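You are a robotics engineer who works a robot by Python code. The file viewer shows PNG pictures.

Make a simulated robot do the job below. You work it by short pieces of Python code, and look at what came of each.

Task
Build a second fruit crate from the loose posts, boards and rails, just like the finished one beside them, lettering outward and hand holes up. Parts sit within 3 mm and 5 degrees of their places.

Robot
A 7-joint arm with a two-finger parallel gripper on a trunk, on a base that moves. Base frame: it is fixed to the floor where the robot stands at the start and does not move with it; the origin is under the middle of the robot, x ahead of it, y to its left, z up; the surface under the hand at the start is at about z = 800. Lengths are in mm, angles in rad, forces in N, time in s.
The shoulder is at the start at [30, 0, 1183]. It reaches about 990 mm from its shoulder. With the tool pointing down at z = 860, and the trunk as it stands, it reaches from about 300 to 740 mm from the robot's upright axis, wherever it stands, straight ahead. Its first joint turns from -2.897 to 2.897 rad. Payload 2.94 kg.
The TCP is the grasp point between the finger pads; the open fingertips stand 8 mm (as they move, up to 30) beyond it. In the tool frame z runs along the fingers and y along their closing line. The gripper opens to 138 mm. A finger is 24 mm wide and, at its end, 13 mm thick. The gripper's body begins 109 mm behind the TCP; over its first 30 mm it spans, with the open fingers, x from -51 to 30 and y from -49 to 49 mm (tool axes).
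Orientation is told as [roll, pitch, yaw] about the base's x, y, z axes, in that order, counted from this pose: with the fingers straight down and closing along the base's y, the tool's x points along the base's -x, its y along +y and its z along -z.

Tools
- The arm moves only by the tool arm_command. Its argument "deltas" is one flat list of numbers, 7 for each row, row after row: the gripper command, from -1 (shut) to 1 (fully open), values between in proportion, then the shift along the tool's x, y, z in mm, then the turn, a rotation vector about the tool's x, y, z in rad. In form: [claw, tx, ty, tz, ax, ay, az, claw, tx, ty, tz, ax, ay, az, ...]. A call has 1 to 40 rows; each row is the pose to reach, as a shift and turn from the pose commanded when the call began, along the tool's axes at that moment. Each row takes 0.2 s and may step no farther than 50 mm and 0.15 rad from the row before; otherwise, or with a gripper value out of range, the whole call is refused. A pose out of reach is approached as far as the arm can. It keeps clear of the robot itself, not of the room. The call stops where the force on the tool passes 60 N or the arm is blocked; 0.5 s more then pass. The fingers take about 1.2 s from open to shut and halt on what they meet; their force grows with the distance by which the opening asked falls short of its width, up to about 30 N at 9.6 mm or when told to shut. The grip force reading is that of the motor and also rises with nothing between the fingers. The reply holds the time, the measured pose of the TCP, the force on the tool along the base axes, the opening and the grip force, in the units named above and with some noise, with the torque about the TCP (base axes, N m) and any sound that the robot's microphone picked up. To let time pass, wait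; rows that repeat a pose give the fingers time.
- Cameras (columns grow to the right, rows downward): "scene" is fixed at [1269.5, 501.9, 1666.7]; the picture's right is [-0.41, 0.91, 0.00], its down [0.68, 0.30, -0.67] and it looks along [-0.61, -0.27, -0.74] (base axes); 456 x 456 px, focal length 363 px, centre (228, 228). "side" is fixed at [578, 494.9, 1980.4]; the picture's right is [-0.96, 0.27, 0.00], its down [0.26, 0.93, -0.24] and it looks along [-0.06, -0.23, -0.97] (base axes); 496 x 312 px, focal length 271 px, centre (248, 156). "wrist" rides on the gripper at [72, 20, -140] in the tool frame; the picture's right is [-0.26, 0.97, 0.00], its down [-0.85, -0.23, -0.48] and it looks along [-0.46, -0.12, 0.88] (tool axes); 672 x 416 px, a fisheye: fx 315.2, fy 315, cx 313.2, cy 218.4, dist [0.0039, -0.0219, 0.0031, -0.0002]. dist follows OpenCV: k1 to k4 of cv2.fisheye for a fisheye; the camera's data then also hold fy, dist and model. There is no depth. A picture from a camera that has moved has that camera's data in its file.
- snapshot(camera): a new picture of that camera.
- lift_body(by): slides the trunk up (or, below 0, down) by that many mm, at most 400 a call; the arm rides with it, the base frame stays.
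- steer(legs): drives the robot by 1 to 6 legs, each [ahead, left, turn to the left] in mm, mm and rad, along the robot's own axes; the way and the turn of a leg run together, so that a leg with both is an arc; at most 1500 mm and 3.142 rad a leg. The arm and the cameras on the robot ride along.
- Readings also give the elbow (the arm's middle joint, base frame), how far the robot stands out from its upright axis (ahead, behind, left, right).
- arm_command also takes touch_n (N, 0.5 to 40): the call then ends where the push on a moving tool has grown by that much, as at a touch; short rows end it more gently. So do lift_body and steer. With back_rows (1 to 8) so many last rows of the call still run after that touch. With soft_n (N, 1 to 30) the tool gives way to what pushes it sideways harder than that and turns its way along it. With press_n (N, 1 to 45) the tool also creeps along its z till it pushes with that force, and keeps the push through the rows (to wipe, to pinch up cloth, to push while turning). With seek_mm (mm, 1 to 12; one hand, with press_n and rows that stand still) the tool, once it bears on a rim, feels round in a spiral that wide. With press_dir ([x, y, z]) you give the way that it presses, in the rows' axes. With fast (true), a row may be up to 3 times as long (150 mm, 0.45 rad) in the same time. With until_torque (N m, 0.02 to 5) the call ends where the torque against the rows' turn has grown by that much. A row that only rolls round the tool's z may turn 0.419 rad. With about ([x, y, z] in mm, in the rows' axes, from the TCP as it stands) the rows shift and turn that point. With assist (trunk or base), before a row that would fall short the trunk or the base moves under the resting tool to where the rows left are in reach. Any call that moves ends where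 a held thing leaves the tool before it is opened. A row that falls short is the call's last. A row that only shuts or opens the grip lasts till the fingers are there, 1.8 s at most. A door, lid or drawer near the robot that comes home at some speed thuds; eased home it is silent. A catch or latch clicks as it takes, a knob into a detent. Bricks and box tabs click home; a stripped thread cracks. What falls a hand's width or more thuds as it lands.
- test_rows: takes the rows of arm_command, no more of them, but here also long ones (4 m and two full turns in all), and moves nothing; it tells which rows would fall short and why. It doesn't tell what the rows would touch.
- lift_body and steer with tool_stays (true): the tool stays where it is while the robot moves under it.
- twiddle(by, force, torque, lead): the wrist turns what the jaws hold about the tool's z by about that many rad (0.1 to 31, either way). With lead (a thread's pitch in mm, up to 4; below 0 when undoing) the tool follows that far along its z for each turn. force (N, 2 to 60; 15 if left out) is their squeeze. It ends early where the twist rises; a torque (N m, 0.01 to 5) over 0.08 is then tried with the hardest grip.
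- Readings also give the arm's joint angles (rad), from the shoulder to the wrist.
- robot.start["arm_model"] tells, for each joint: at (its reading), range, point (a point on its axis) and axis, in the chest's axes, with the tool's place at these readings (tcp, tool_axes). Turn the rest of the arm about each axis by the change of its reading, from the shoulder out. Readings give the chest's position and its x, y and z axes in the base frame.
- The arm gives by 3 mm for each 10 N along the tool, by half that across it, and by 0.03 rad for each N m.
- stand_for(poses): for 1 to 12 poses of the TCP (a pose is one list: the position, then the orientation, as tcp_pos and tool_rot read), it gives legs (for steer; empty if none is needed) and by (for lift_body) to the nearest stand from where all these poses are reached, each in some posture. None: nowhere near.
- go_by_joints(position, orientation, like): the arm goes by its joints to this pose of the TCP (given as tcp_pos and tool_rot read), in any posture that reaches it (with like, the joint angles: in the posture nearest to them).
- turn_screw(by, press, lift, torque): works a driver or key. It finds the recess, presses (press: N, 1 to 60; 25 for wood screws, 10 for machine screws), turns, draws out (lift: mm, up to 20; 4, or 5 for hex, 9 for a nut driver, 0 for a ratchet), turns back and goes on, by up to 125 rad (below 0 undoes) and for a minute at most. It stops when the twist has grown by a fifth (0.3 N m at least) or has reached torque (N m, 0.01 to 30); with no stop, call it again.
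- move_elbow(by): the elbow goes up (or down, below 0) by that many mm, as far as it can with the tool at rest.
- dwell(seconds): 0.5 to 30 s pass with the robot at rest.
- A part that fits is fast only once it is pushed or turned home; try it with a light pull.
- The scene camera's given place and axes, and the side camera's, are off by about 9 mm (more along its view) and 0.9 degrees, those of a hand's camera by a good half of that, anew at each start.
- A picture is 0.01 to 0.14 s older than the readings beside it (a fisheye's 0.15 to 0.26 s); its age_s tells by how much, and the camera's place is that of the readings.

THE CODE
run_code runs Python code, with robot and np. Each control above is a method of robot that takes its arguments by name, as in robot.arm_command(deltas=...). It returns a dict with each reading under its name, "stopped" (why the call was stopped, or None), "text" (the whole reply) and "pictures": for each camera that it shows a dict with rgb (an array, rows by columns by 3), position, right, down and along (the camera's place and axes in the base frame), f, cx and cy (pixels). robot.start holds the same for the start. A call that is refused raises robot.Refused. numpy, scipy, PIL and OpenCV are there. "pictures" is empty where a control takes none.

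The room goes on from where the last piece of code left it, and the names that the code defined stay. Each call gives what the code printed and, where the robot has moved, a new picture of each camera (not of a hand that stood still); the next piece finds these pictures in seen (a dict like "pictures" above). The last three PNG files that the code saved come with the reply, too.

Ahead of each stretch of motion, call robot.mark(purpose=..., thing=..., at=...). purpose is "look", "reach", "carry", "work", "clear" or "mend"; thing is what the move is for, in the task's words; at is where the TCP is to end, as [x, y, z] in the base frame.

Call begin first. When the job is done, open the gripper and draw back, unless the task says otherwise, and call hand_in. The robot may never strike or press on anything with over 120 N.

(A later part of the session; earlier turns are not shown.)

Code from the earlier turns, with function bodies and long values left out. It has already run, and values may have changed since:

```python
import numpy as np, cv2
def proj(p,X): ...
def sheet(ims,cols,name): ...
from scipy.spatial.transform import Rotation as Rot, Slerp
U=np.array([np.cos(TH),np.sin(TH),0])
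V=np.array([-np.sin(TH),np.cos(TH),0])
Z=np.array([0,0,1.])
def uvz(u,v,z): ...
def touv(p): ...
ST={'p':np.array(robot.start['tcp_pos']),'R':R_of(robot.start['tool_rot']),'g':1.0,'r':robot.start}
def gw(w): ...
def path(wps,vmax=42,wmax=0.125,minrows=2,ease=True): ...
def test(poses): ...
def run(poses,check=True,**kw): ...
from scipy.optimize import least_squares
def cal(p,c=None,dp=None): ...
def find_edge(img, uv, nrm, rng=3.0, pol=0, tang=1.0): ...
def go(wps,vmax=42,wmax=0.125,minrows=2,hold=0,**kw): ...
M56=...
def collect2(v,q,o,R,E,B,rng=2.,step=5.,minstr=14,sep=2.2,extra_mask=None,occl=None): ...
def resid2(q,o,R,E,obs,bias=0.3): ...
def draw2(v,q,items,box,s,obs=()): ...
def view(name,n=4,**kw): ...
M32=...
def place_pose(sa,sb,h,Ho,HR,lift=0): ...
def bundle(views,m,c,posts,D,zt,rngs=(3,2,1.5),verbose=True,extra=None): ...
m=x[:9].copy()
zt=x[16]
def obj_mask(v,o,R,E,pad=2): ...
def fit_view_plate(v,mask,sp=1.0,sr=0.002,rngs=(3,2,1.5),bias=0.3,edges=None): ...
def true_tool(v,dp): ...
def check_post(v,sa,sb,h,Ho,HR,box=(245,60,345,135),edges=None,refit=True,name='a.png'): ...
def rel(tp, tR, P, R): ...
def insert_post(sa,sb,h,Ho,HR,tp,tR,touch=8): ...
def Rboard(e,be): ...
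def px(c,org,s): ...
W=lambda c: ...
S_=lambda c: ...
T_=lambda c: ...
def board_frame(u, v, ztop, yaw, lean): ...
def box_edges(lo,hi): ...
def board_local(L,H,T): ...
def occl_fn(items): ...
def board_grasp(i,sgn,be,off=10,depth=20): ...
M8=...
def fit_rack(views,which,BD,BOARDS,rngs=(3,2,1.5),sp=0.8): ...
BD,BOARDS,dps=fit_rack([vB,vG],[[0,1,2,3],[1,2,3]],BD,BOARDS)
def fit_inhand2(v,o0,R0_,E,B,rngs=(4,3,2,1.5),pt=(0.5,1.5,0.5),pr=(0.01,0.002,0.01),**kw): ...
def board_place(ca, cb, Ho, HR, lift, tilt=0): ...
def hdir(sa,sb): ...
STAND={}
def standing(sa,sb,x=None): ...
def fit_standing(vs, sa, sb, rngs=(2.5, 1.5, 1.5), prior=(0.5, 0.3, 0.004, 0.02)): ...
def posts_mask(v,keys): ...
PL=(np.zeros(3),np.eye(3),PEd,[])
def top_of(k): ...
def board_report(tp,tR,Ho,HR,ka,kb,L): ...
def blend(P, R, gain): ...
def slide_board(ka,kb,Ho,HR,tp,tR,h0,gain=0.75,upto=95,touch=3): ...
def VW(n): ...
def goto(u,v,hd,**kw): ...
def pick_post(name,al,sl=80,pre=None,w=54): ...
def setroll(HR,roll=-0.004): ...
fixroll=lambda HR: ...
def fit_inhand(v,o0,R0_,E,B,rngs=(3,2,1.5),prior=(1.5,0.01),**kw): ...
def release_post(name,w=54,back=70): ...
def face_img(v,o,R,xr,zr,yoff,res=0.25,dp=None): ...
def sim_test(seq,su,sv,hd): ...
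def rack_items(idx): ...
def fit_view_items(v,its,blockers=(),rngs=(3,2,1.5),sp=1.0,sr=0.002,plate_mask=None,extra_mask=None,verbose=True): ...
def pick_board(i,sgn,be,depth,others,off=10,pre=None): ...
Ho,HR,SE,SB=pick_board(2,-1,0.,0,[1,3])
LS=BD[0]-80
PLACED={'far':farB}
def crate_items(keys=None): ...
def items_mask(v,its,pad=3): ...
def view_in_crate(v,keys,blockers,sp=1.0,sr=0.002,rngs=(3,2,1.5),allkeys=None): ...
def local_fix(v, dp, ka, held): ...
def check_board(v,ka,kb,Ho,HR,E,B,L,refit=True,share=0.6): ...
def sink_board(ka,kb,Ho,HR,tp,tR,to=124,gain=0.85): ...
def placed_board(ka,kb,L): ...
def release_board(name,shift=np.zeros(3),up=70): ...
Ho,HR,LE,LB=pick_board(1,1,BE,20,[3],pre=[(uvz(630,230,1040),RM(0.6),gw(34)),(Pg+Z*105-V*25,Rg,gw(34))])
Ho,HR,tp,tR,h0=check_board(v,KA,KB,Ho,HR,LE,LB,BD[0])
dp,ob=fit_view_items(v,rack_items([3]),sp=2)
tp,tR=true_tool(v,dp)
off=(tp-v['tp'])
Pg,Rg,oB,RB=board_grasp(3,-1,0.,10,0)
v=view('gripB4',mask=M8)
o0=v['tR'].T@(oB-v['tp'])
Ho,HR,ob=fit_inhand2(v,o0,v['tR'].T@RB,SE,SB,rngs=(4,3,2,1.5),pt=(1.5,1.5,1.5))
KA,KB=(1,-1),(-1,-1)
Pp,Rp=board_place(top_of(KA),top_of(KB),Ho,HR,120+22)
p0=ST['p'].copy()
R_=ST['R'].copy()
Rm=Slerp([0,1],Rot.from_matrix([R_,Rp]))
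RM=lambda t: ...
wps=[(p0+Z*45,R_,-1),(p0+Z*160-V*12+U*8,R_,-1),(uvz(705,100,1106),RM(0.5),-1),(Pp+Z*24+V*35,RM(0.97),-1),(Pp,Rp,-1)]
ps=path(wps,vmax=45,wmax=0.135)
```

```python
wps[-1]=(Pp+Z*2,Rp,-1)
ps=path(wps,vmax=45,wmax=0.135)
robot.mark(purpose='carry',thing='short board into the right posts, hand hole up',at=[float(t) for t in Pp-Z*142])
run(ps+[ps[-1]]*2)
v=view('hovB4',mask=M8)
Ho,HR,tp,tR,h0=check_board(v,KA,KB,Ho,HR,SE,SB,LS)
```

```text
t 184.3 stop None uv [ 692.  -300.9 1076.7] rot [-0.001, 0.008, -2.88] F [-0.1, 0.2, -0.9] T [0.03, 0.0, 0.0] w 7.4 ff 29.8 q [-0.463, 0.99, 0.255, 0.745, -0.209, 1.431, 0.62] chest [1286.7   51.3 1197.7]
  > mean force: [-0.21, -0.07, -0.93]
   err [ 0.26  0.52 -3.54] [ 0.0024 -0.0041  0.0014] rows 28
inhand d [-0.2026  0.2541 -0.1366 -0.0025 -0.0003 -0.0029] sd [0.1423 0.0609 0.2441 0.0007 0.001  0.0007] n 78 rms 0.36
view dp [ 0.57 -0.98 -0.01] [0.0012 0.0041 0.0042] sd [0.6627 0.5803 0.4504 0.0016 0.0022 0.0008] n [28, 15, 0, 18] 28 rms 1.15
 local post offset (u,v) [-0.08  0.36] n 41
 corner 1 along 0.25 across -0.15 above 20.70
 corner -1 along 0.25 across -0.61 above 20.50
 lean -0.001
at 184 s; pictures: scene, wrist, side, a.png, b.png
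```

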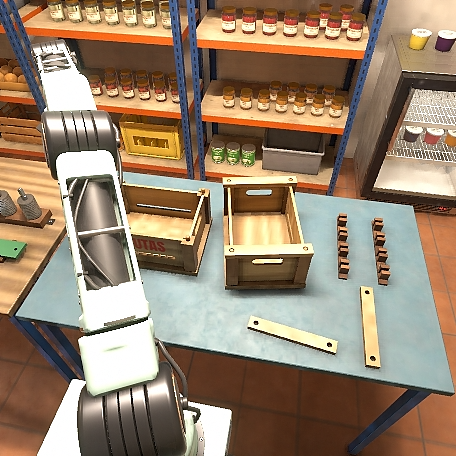

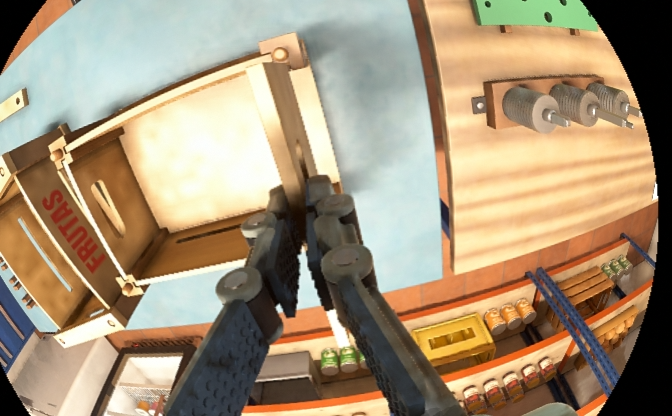

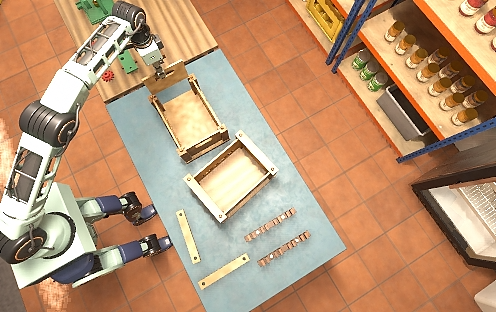

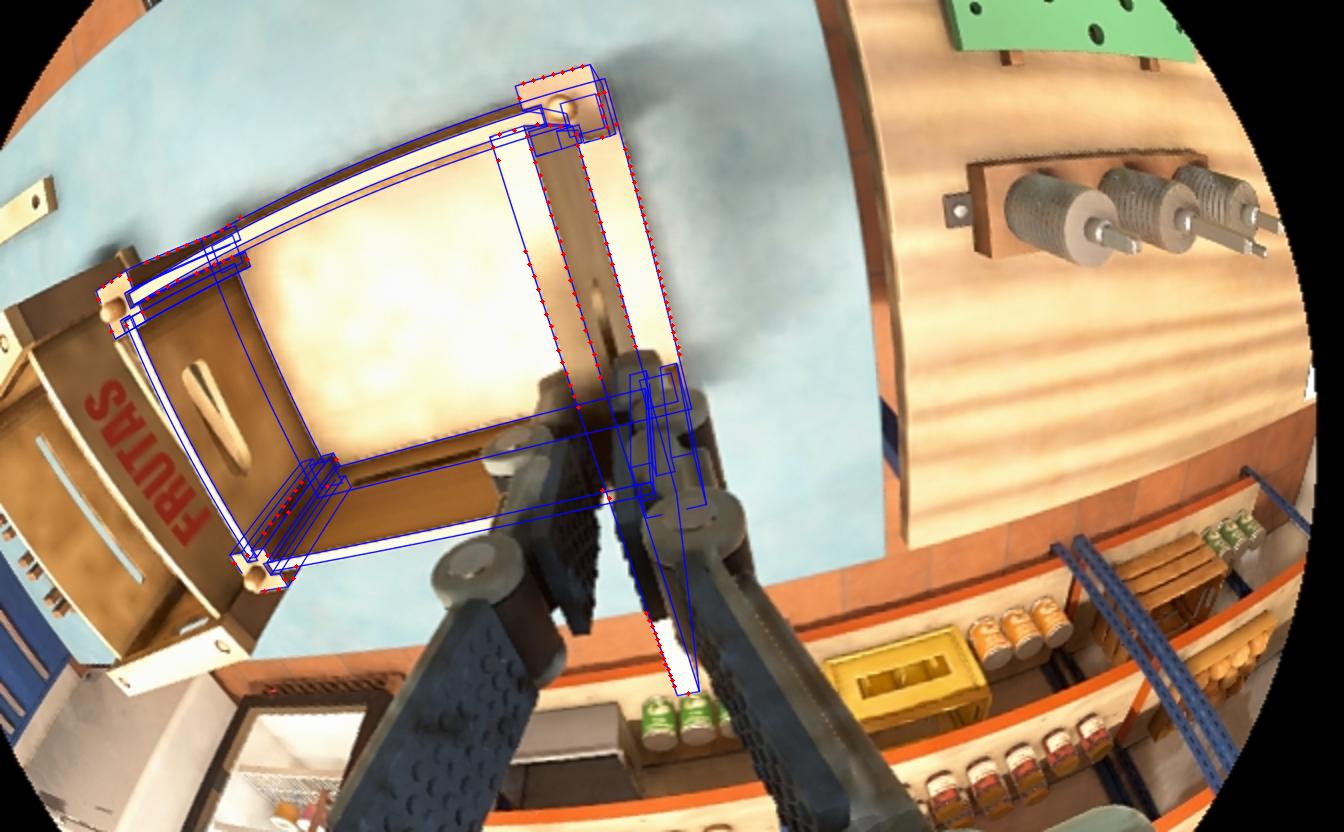

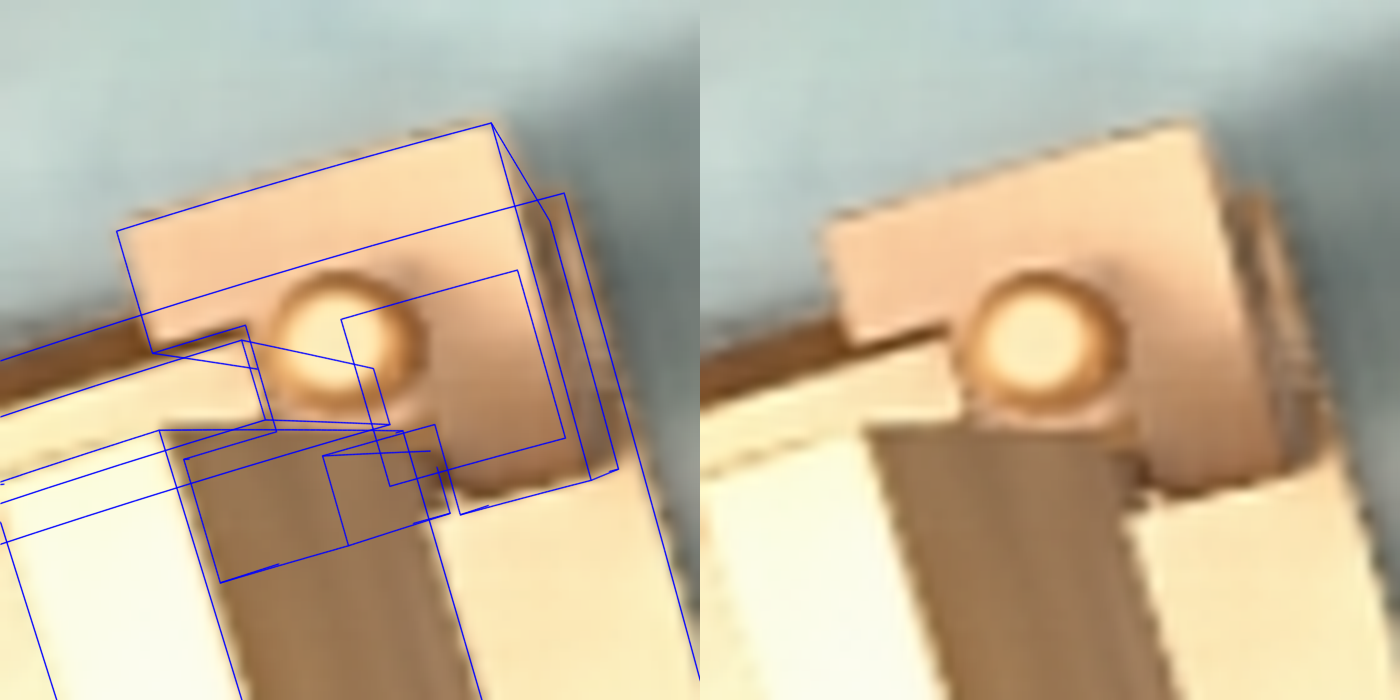

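```python
sink_board(KA,KB,Ho,HR,tp,tR,gain=0.5)
v=view('hovB4b',mask=M8)
Ho,HR,tp,tR,h0=check_board(v,KA,KB,Ho,HR,SE,SB,LS,share=0)
```

```text
t 185.7 stop None uv [ 690.1 -301.1 1059.8] rot [-0.001, 0.008, -2.88] F [-0.6, 0.4, -0.8] T [0.0, -0.04, 0.01] w 7.4 ff 29.6 q [-0.457, 0.998, 0.251, 0.777, -0.209, 1.391, 0.62] chest [1286.7   51.3 1197.7]
  > mean force: [-0.26, -0.22, -0.33]
   err [-1.87 -0.36 -0.28] [ 0.0006 -0.0005  0.0014] rows 6
inhand d [ 0.0471 -0.0165  0.005   0.0007 -0.0004 -0.0001] sd [0.1717 0.0606 0.2385 0.0007 0.0011 0.0007] n 78 rms 0.39
view dp [ 0.62  0.26 -0.46] [0.0006 0.0015 0.0031] sd [0.5251 0.4212 0.4072 0.0013 0.0018 0.0008] n [27, 18, 0, 19] 27 rms 0.99
 local post offset (u,v) [-0.15  0.13] n 45
 corner 1 along -0.93 across 0.95 above 3.39
 corner -1 along -0.93 across 0.69 above 2.72
 lean -0.0005
at 186 s; pictures: scene, wrist, side, a.png, b.png
```

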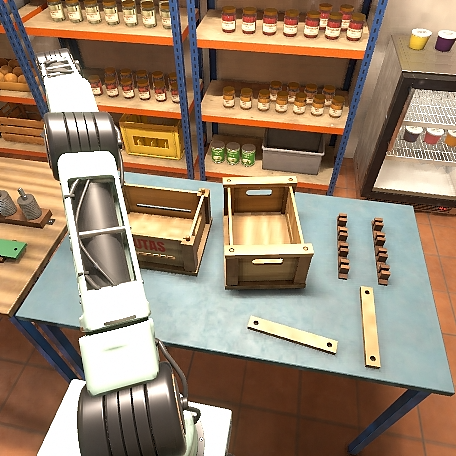

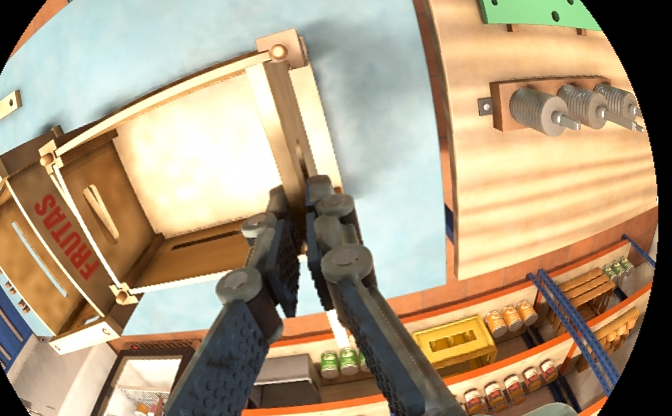

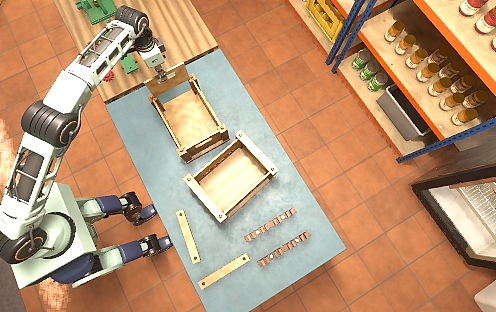

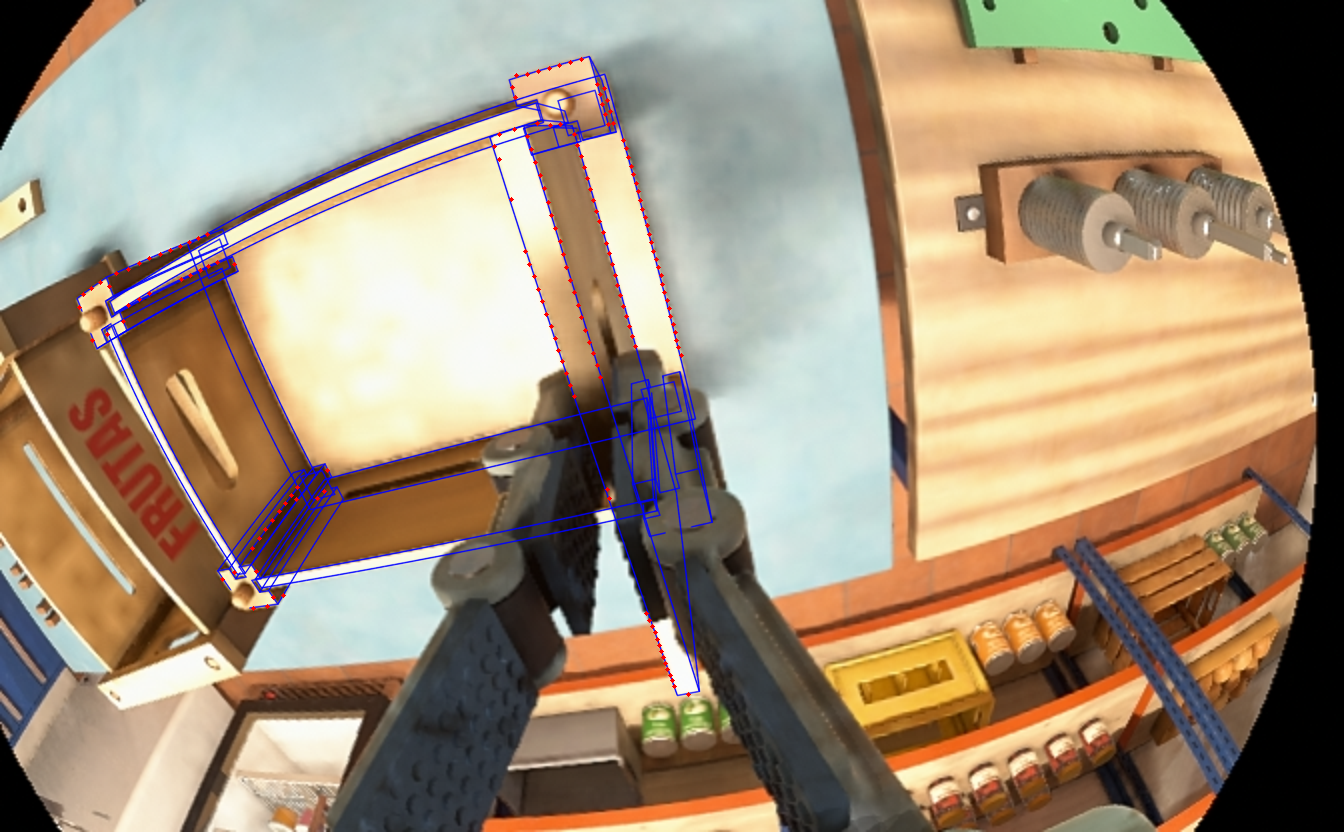

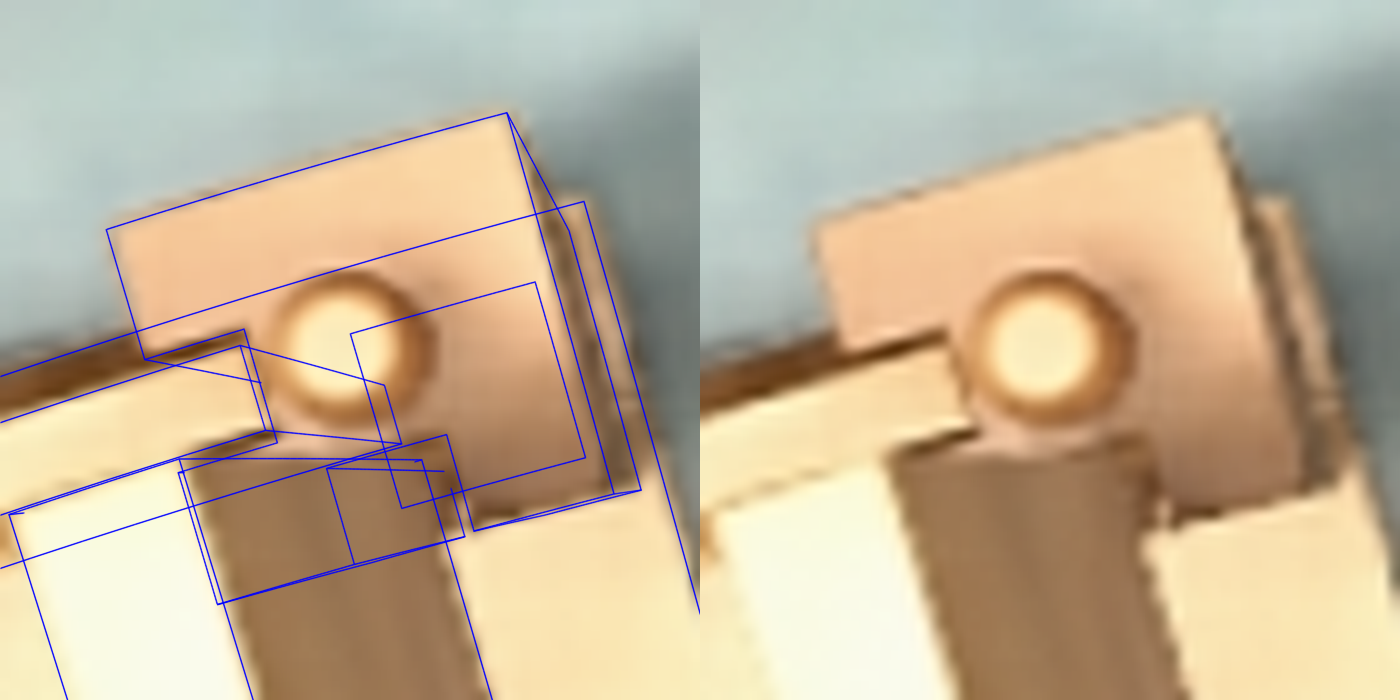

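```python
r=slide_board(KA,KB,Ho,HR,tp,tR,h0,gain=0.9,upto=-5)
v=view('inB4',mask=M8)
_=check_board(v,KA,KB,Ho,HR,SE,SB,LS,refit=False,share=0)
```

```text
t 192.0 stop stopped in row 29: the force on the tool changed by as much as was asked; the commanded pose now lies on the row's line, as far along as the tool got uv [ 691.2 -302.5  936.3] rot [-0.001, 0.008, -2.88] F [0.1, -1.2, 0.8] T [0.0, -0.01, -0.04] w 7.4 ff 29.7 q [-0.445, 1.121, 0.257, 0.902, -0.248, 1.148, 0.649] chest [1286.7   51.3 1197.7]
  > stopped in row 29: the force on the tool changed by as much as was asked; the commanded pose now lies on the row's line, as far along as the tool got
   err [-0.18 -0.72  4.59] [ 0.0013 -0.0033  0.0014] rows 29
board bottom now -0.4
view dp [-0.01  1.34  0.01] [-0.0009 -0.0006  0.0024] sd [0.2193 0.1441 0.2193 0.0008 0.0013 0.0005] n [17, 53, 13, 21] 21 rms 1.28
 local post offset (u,v) [-0.11 -0.04] n 108
 corner 1 along -0.04 across 0.11 above -119.68
 corner -1 along -0.04 across -0.04 above -120.63
 lean 0.0016
at 192 s; pictures: scene, wrist, side, a.png, b.png
```

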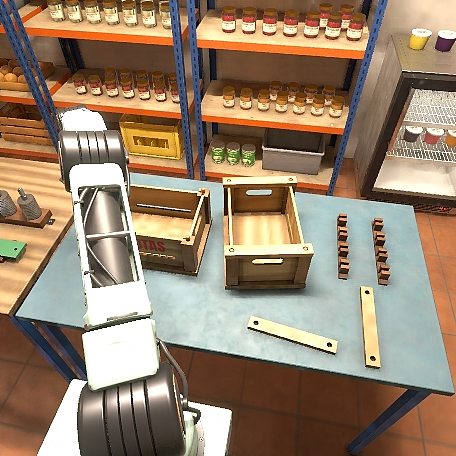

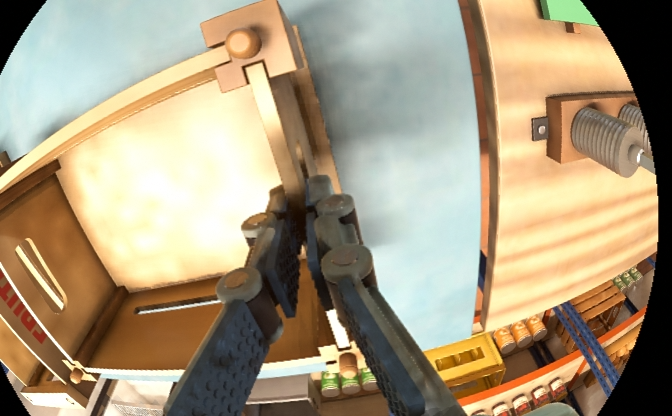

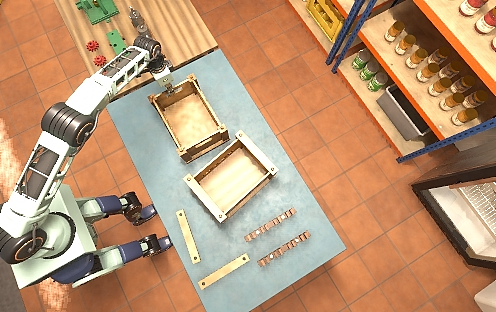

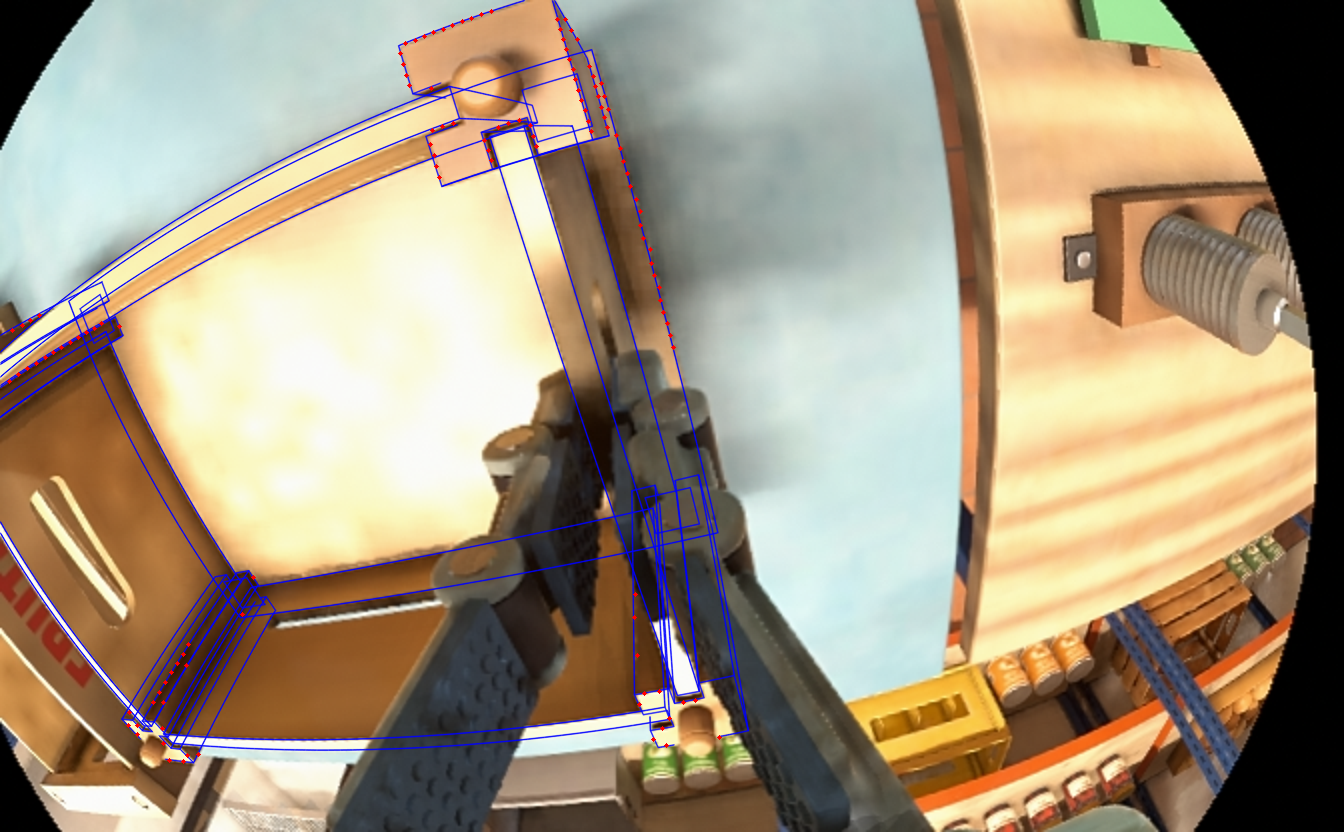

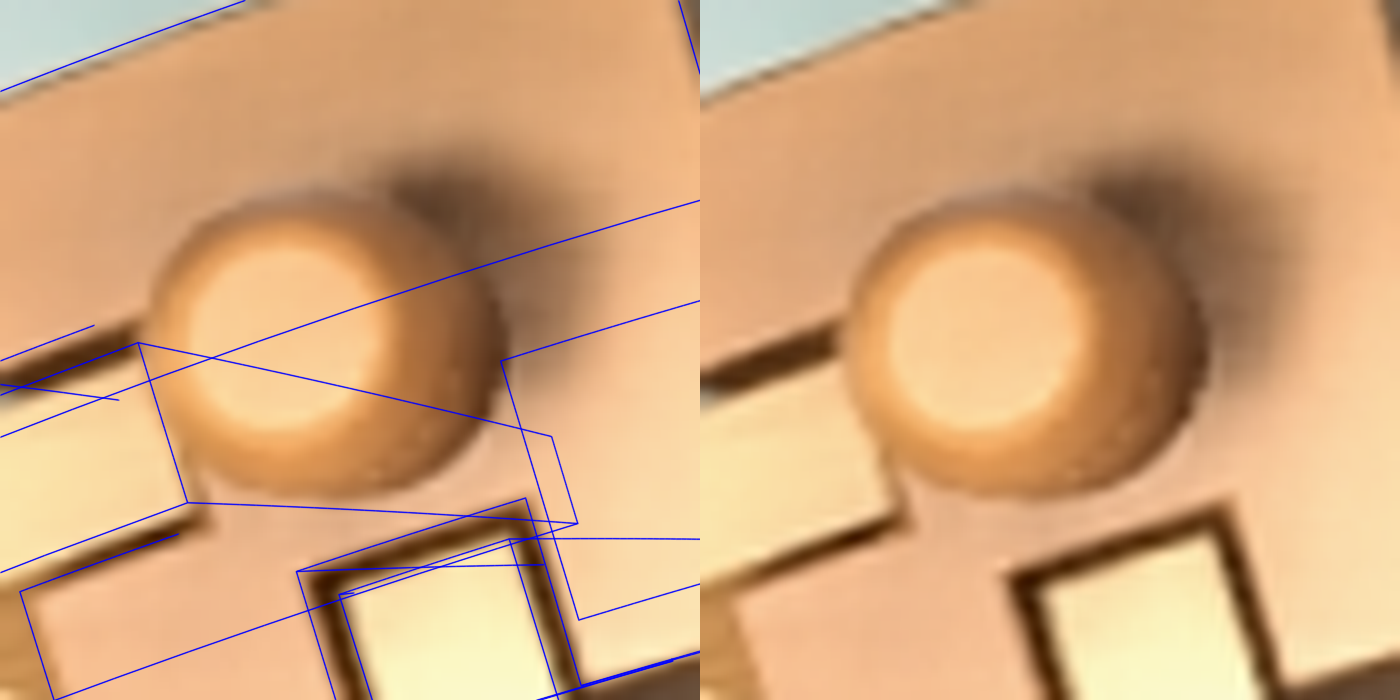

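```python
PLACED['right']=placed_board(KA,KB,LS)
def rail_local(RD,n=16):
    L,W_,T,S,dia=RD; lo,hi=(-L/2,-W_/2,-T),(L/2,W_/2,0); E=list(box_edges(lo,hi))
    return np.array(E),[(lo,hi)]
def rail_frame(u,v,yaw,ztop):
    e=np.cos(yaw)*U+np.sin(yaw)*V; return uvz(u,v,ztop),np.stack([e,np.cross(Z,e),Z],1)
def circ_obs(v,q,c,R,rad,rng=2.,n=20,pol=1,minstr=12,arc=None):
    # dark inside, bright outside when pol=1
    obs=[]; img=v['rgb'][...,0].astype(float)
    for a in np.linspace(0,2*np.pi,n,endpoint=False):
        d=R[:,0]*np.cos(a)+R[:,1]*np.sin(a); t=-R[:,0]*np.sin(a)+R[:,1]*np.cos(a); X=c+d*rad; uv=proj(q,X)
        if not(5<uv[0]<666 and 5<uv[1]<410) or (v.get('mask') is not None and v['mask'][int(uv[1]),int(uv[0])]): continue
        tg=proj(q,X+t*0.01)-uv; tg/=np.linalg.norm(tg); nr=np.array([-tg[1],tg[0]])
        if (proj(q,X+d*0.1)-uv)@nr<0: nr=-nr
        e=find_edge(img,uv,nr,rng,pol,tang=0.4)
        if e is None or e[1]<minstr: continue
        obs.append((a,0,uv+nr*e[0],nr))
    return obs
def circ_res(q,c,R,rad,obs,bias=0.25):
    if not obs: return np.zeros(0)
    a=np.array([o[0] for o in obs])[:,None]; X=c+rad*(R[:,0]*np.cos(a)+R[:,1]*np.sin(a))
    return ((proj(q,X)-np.array([o[2] for o in obs]))*np.array([o[3] for o in obs])).sum(1)-bias
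RV=[('F1',[0,1]),('pre_p3',[0]),('grip_p3',[0]),('preB3',[0,1]),('preB4',[0,1]),('gripB4',[1]),('gripB2',[1])]
x=np.r_[220,33,14,186,14, 921,262,np.arctan2(185,26), 857,454,0.,np.zeros(6*len(RV))]; x0=x.copy()
for rng in (5,4,3,2,1.5):
    E,B=rail_local(x[:5]); OB={}
    for k,(nm,idx) in enumerate(RV):
        vv=VW(nm); q=cal(vv,None,x[11+6*k:17+6*k])
        for i in idx:
            o,R=rail_frame(*x[5+3*i:8+3*i],zt+x[2])
            bl=occl_fn([(a,b,d) for a,b,c,d in rack_items([3] if nm in('preB3','preB4','gripB4','gripB2') else [])])
            OB[k,i]=(collect2(vv,q,o,R,E,B,rng,step=8,sep=2.5,occl=bl),[circ_obs(vv,q,o+R[:,0]*sg*x[3]/2,R,x[4]/2,min(rng,3)) if rng<4 and not bl(q['position'],(o+R[:,0]*sg*x[3]/2)[None])[0] else [] for sg in (1,-1)])
    def f(x):
        E,B=rail_local(x[:5]); r=[]
        for (k,i),(ob,oc) in OB.items():
            q=cal(VW(RV[k][0]),None,x[11+6*k:17+6*k]); o,R=rail_frame(*x[5+3*i:8+3*i],zt+x[2])
            r.append(resid2(q,o,R,E,ob,0.25)/0.4)
            for sg,c in zip((1,-1),oc): r.append(circ_res(q,o+R[:,0]*sg*x[3]/2,R,x[4]/2,c)/0.4)
        d=x[11:].reshape(-1,6)
        return np.r_[np.concatenate(r),(x[:5]-x0[:5])/4,(d[:,:3]/1.0).ravel(),(d[:,3:]/0.002).ravel()]
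    s=least_squares(f,x,loss='soft_l1',x_scale='jac'); x=s.x
sd=np.sqrt(np.diag(np.linalg.inv(s.jac.T@s.jac)))
print(x[:11].round(3),sd[:11].round(2)); print(x[11:].reshape(-1,6).round(4))
RD=x[:5].copy(); RAILS=x[5:11].reshape(2,3).copy(); RE,RB_=rail_local(RD)
def rail_draw(RD):
    E,B=rail_local(RD); a=np.linspace(0,2*np.pi,17); C=[]
    for sg in (1,-1):
        P=np.stack([sg*RD[3]/2+RD[4]/2*np.cos(a),RD[4]/2*np.sin(a),0*a+0.01],1); C+=[(P[i],P[i+1]) for i in range(16)]
    return np.concatenate([E,np.array(C)]),B
sheet([draw2(VW(nm),cal(VW(nm),None,x[11+6*k:17+6*k]),[(*rail_frame(*RAILS[i],zt+RD[2]),*rail_draw(RD)) for i in idx],bx,3) for k,(nm,idx),bx in [(0,RV[0],(200,0,500,260)),(4,RV[4],(20,0,320,260)),(5,RV[5],(20,0,320,260)),(1,RV[1],(200,0,500,260))]],2,'a.png')
```

```text
[220.678  31.792  13.918 185.22   13.264 921.087 262.184   1.433 856.907 454.915   0.005] [0.46 0.11 0.13 0.36 0.08 0.65 0.63 0.   0.74 0.76 0.  ]
[[-0.475  -0.33   -0.0805  0.0001 -0.0004 -0.0006]
 [-0.191   1.267   1.0908  0.0007  0.0002  0.0007]
 [ 0.1441  1.3691  0.8844  0.0006 -0.0001 -0.0013]
 [ 1.8504 -0.6911 -0.3559 -0.0003  0.0004 -0.0001]
 [ 0.997  -0.1122  2.8395 -0.0019 -0.0015  0.0034]
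 [-7.2843 -2.0119  2.6723  0.0004 -0.0104 -0.0024]
 [-0.1219  0.3103 -0.216   0.0003  0.0002 -0.0001]]
at 192 s; pictures: a.png
```

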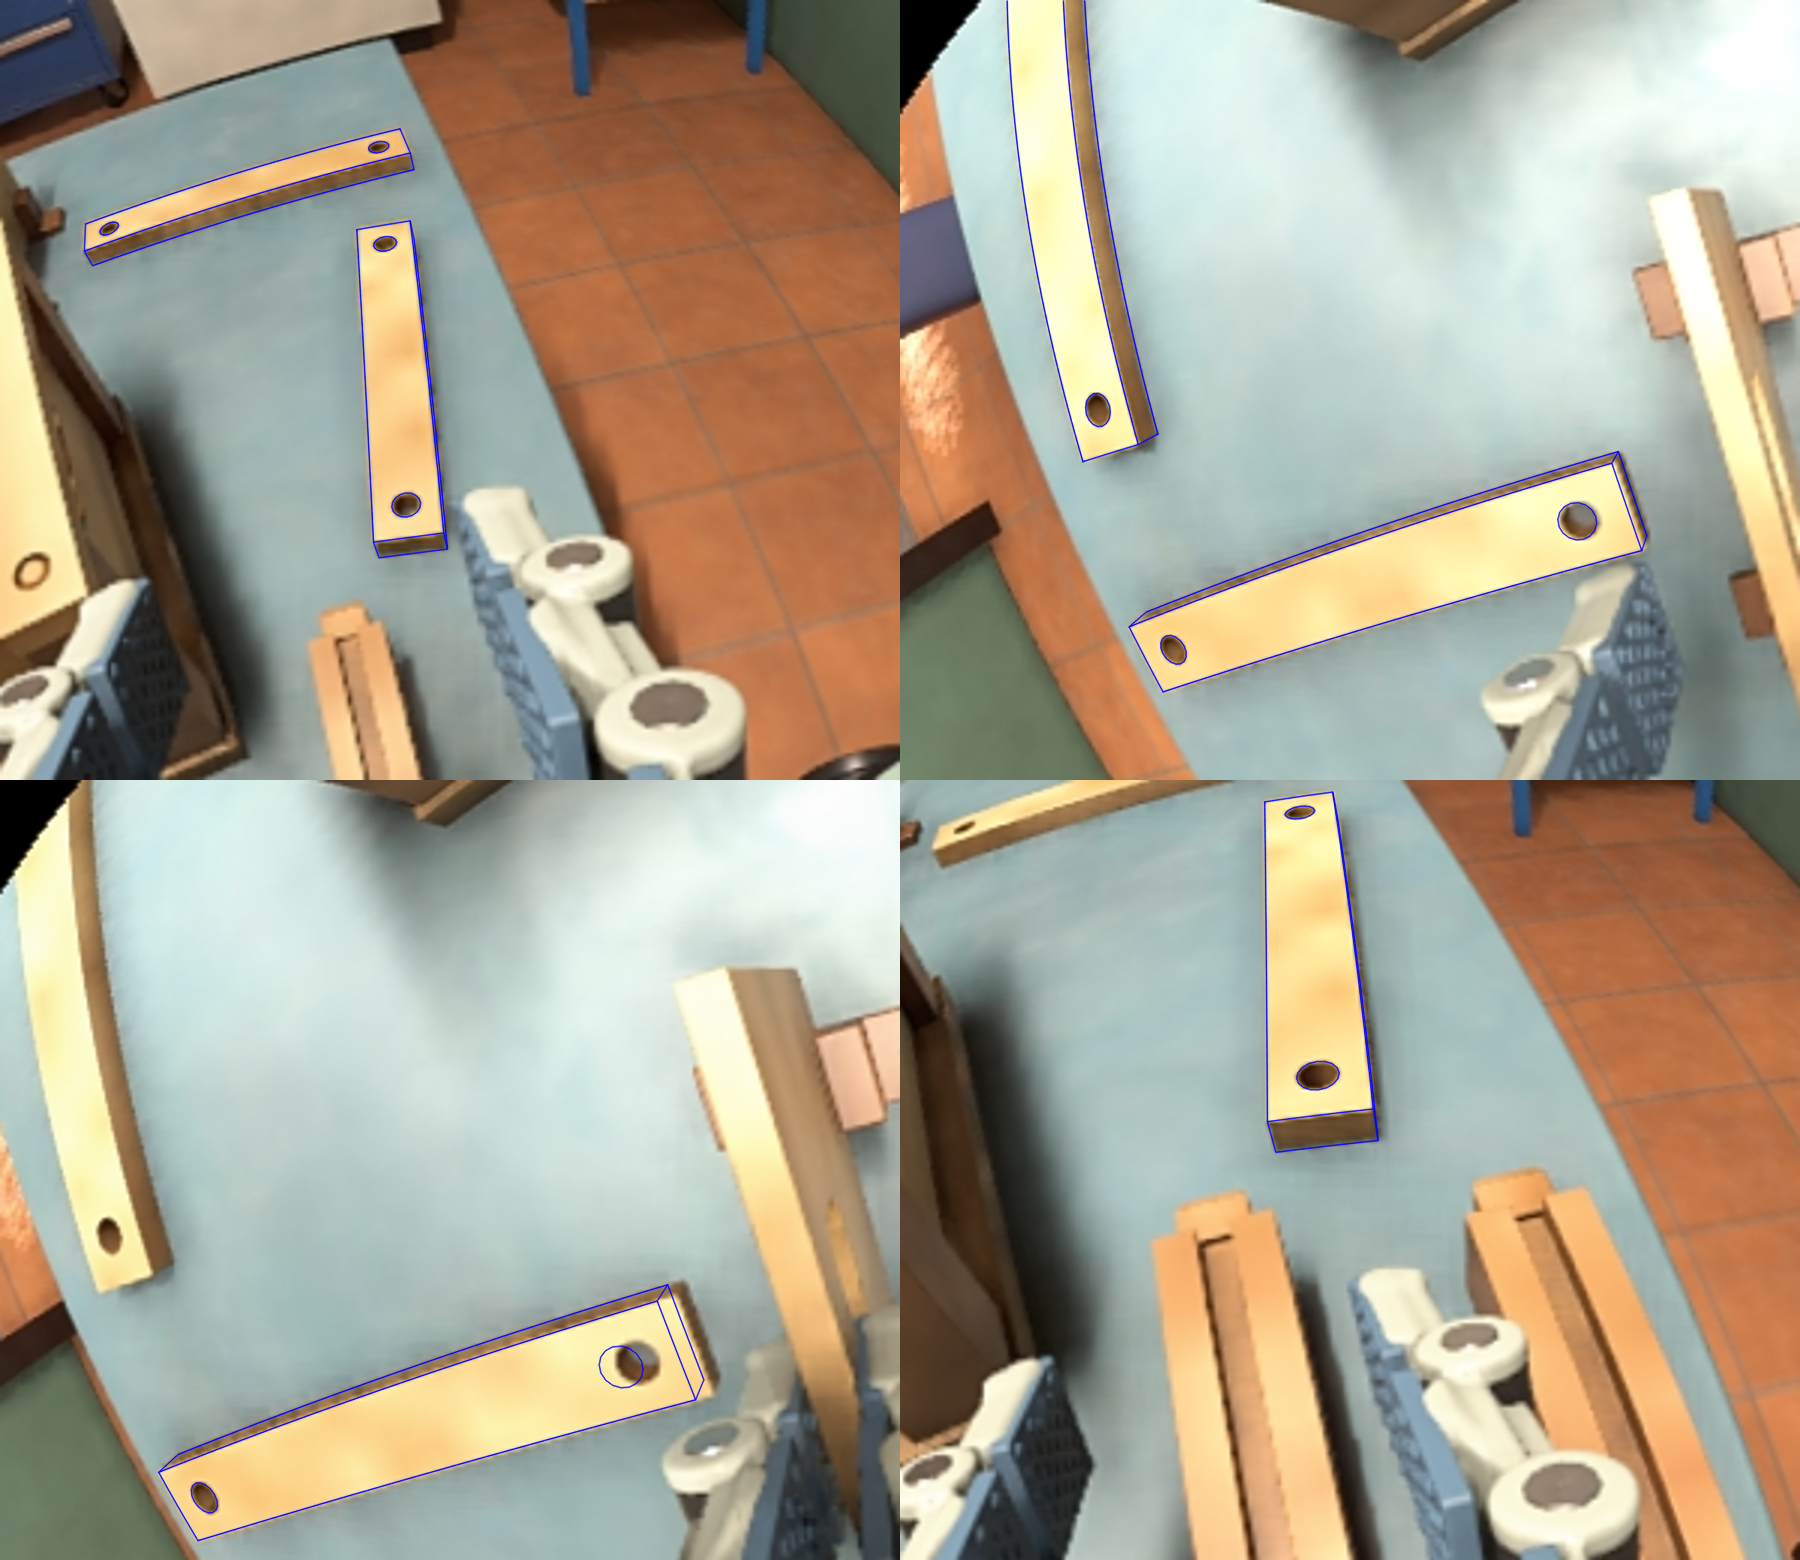

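```python
RD[3]=185.6; RD[0]=221.2; RD[4]=13.3; RE,RB_=rail_local(RD); RED,_=rail_draw(RD)
def fit_rail(v,o0,R0_,pt=(3,3,0.7),pr=(0.002,0.002,0.02),rngs=(5,3,2,1.5),dp=None):
    q=cal(v,None,dp); x=np.zeros(6)
    def pose(x): return o0+R0_@x[:3],R0_@Rot.from_rotvec(x[3:]).as_matrix()
    Et=np.array([e for e in RE if e[0][2]==0 and e[1][2]==0]); Eall=np.concatenate([Et,np.array([e for e in RE if not(e[0][2]==0 and e[1][2]==0)])])
    for rng in rngs:
        o,R=pose(x); ob=[b for b in collect2(v,q,o,R,Eall,RB_,rng,step=6,sep=2.2) if b[0]<4]
        oc=[circ_obs(v,q,o+R[:,0]*sg*RD[3]/2,R,RD[4]/2,min(rng,3),n=24) if rng<4 else [] for sg in (1,-1)]
        def f(x):
            o,R=pose(x); return np.r_[resid2(q,o,R,Eall,ob,0.25)/0.4,np.concatenate([circ_res(q,o+R[:,0]*sg*RD[3]/2,R,RD[4]/2,c)/0.4 for sg,c in zip((1,-1),oc)]),x[:3]/pt,x[3:]/pr]
        s=least_squares(f,x,loss='soft_l1',x_scale='jac'); x=s.x
    print('rail d',x.round(4),'n',len(ob),[len(c) for c in oc],'rms',np.sqrt(np.mean(s.fun[:-6]**2)).round(2))
    return (*pose(x),ob+oc[0]+oc[1])
def pick_rail(i,pre,flip=False):
    o,R=rail_frame(*RAILS[i],zt+RD[2])
    if flip: R=R@np.diag([-1.,-1,1])
    Pg=o+R[:,0]*10; Pg[2]=zt+33.5; Rg=Rboard(R[:,0],0)
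    robot.mark(purpose='reach',thing='rail',at=[float(t) for t in Pg])
    Rm=Slerp([0,1],Rot.from_matrix([ST['R'],Rg]))
    go([(p,Rm(t).as_matrix(),gw(56)) for p,t in pre]+[(Pg+Z*45,Rg,gw(56))],vmax=45,hold=2)
    v=view('preR%d'%i,mask=M56)
    o,R,ob=fit_rail(v,o,R)
    draw2(v,cal(v),[(o,R,RED,RB_)],(200,0,450,416),3,ob).save('a.png')
    Pg2=o+R[:,0]*10; Pg2[2]=zt+33.5; Rg=Rboard(np.array([R[0,0],R[1,0],0])/np.hypot(R[0,0],R[1,0]),0); Pg2-=Rg[:,1]*1.0
    assert np.linalg.norm(Pg2-Pg)<6
    ps=path([(Pg2+Z*22,Rg,gw(56)),(Pg2,Rg,gw(52))],vmax=20)
    run(ps+[(Pg2,Rg,gw(52)),(Pg2,Rg,-1),(Pg2,Rg,-1)])
    v=view('gripR%d'%i,mask=M32)
    o,R,ob=fit_rail(v,o,R,pt=(2,2,1.5),pr=(0.005,0.004,0.01))
    draw2(v,cal(v),[(o,R,RED,RB_)],(200,0,450,416),3,ob).save('b.png')
    Ho,HR=v['tR'].T@(o-v['tp']),v['tR'].T@R; print(Ho.round(2),HR.round(4)); return Ho,HR
release_board('right short board',up=65)
v=view('relB4',mask=M32)
Ho,HR=pick_rail(0,[(uvz(790,-40,1020),0.4),(uvz(910,220,950),0.92)])
```

```text
t 193.8 stop None uv [ 690.7 -301.5 1001.9] rot [0.001, 0.008, -2.88] F [1.3, -0.6, 1.0] T [-0.02, -0.03, -0.03] w 31.9 ff 0.1 q [-0.447, 1.042, 0.262, 0.864, -0.232, 1.264, 0.637] chest [1286.7   51.3 1197.7]
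   err [-0.49  0.95  0.6 ] [-0.0019 -0.0005 -0.    ] rows 4
t 197.8 stop None uv [925.9 270.2 880.4] rot [-0.002, 0.001, -1.47] F [0.1, -0.1, -0.1] T [0.01, 0.02, 0.02] w 55.6 ff 0.1 q [0.878, 0.665, 0.339, 2.143, -0.541, 0.412, -1.532] chest [1286.7   51.3 1197.6]
  > mean force: [-0.23, -0.02, -0.29]
   err [ 3.42 -1.85  2.26] [ 0.0008  0.0021 -0.0057] rows 19
rail d [-1.1157 -0.5383 -0.0061  0.0001  0.     -0.0031] n 48 [24, 24] rms 0.61
t 200.0 stop None uv [920.3 271.  834.5] rot [0.0, 0.002, -1.468] F [0.9, -0.1, 0.3] T [0.03, 0.0, -0.02] w 31.9 ff 29.9 q [0.801, 0.787, 0.251, 2.101, -0.595, 0.321, -1.478] chest [1286.7   51.3 1197.6]
  > mean force: [0.15, -0.09, 0.34]
   err [-1.58 -0.04  1.36] [ 0.002   0.0002 -0.0007] rows 8
rail d [-0.5677  1.7614  1.3654  0.0001  0.002  -0.    ] n 63 [24, 24] rms 0.74
[-10.35   0.81  19.56] [[ 1.     -0.0007  0.004 ]
 [-0.0007 -1.      0.0002]
 [ 0.004  -0.0002 -1.    ]]
at 200 s; pictures: scene, wrist, side, a.png, b.png
```

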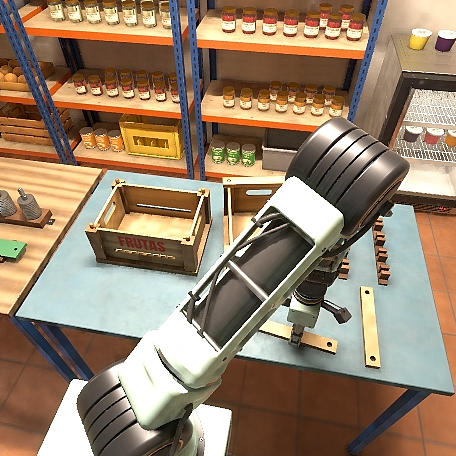

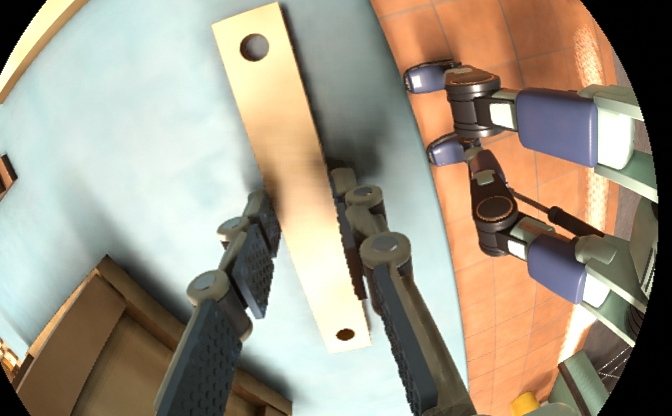

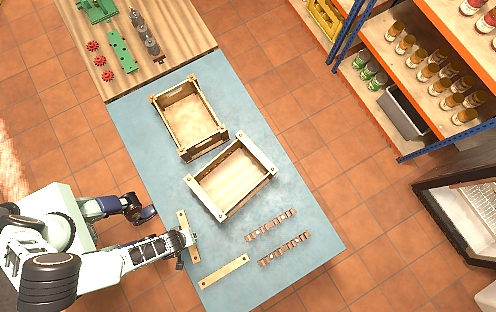

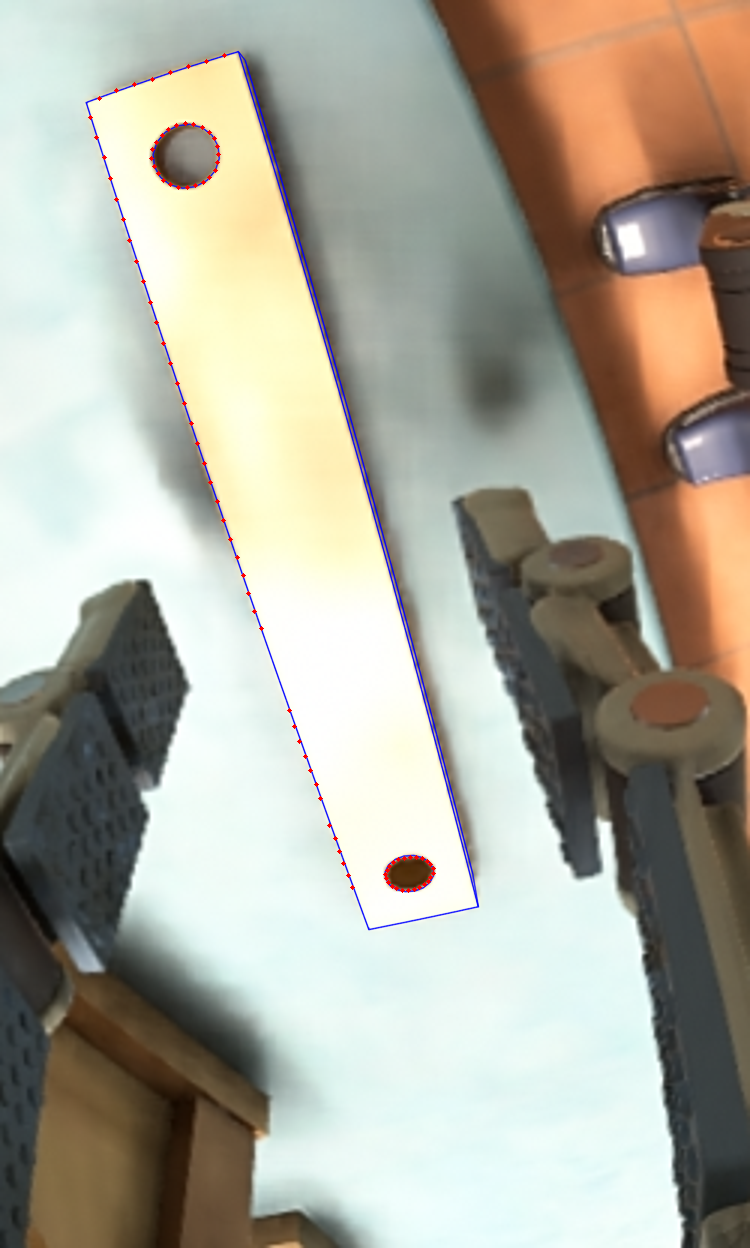

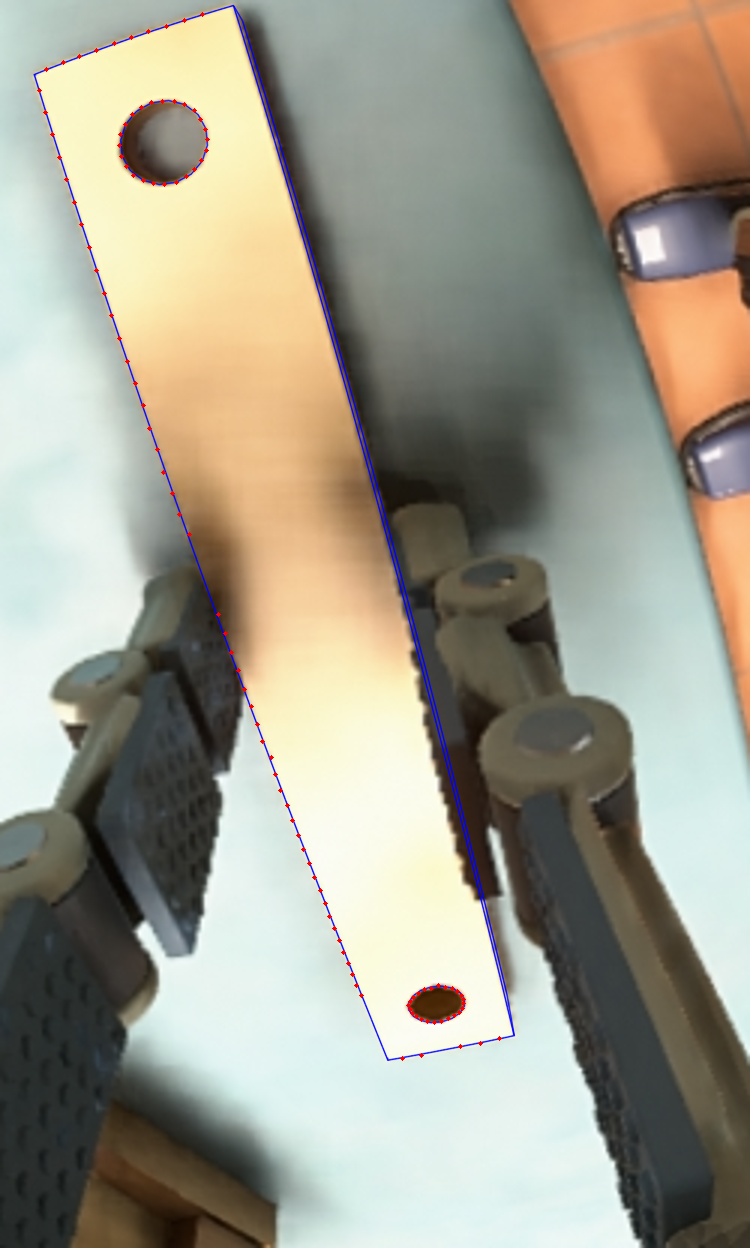

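```python
def rail_place(ka,kb,Ho,HR,lift):
    ca,cb=top_of(ka),top_of(kb); e=ca-cb; e[2]=0; e/=np.linalg.norm(e); Rw=np.stack([e,np.cross(Z,e),Z],1); o=(ca+cb)/2; o[2]=m[2]+120+RD[2]+lift
    Rt=Rw@HR.T; return o-Rt@Ho,Rt
def placed_top_items(): return [(o,R,np.array([e for e in E if e[0][2]==0 and e[1][2]==0 and abs(e[0][0]-e[1][0])>50]),B) for o,R,E,B in PLACED.values()]
vr=VW('relB4')
dr,obr=view_in_crate(vr,list(STAND),list(PLACED.values()),sp=2,sr=0.004,rngs=(4,3,2,1.5))
for k in (KA,KB): local_fix(vr,dr,k,PLACED['right'])
draw2(vr,cal(vr,None,dr),crate_items()+[PL],(0,0,450,416),3,obr).save('c.png')
Pp,Rp=rail_place(KA,KB,Ho,HR,16+9); print(touv(Pp))
p0=ST['p'].copy(); R_=ST['R'].copy(); Rm=Slerp([0,1],Rot.from_matrix([R_,Rp])); RM=lambda t:Rm(t).as_matrix()
wps=[(p0+Z*35,R_,-1),(uvz(915,200,1000),RM(0.08),-1),(uvz(810,-40,1032),RM(0.6),-1),(Pp+Z*24+V*30+U*10,RM(0.97),-1),(Pp,Rp,-1)]
ps=path(wps,vmax=45,wmax=0.135)
for P,R,g in ps[::2]: print(touv(P).round(),touv(P+R@(Ho+HR@np.array([-111,0,-14]))).round(),touv(P+R@(Ho+HR@np.array([111,0,-14]))).round())
print(len(ps),test(ps))
```

```text
view dp [ 0.08  0.11 -2.63] [-0.0019  0.0016  0.0029] sd [0.4353 0.2397 0.2871 0.0009 0.0019 0.0006] n [33, 33, 25, 24] 19 rms 1.24
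 local post offset (u,v) [ 0.19 -0.09] n 80
 local post offset (u,v) [-0.25 -0.44] n 27
[ 691.64561691 -301.48297964  995.53432378]
[920. 271. 851.] [904. 151. 818.] [935. 371. 817.]
[921. 257. 927.] [899. 137. 894.] [940. 356. 894.]
[917. 207. 996.] [888.  90. 963.] [942. 305. 962.]
[ 897.  148. 1014.] [845.  39. 981.] [941. 239. 980.]
[ 862.   71. 1026.] [787. -24. 992.] [926. 149. 992.]
[ 823.  -11. 1032.] [729. -87. 998.] [903.  51. 998.]
[ 788.  -87. 1032.] [ 681. -143.  998.] [878. -41. 998.]
[ 750. -163. 1029.] [ 635. -201.  996.] [ 846. -133.  996.]
[ 716. -236. 1024.] [ 596. -255.  990.] [ 815. -223.  990.]
[ 695. -292. 1005.] [ 573. -297.  971.] [ 795. -290.  971.]
20 every row is in reach
at 200 s; pictures: scene, wrist, side, c.png
```

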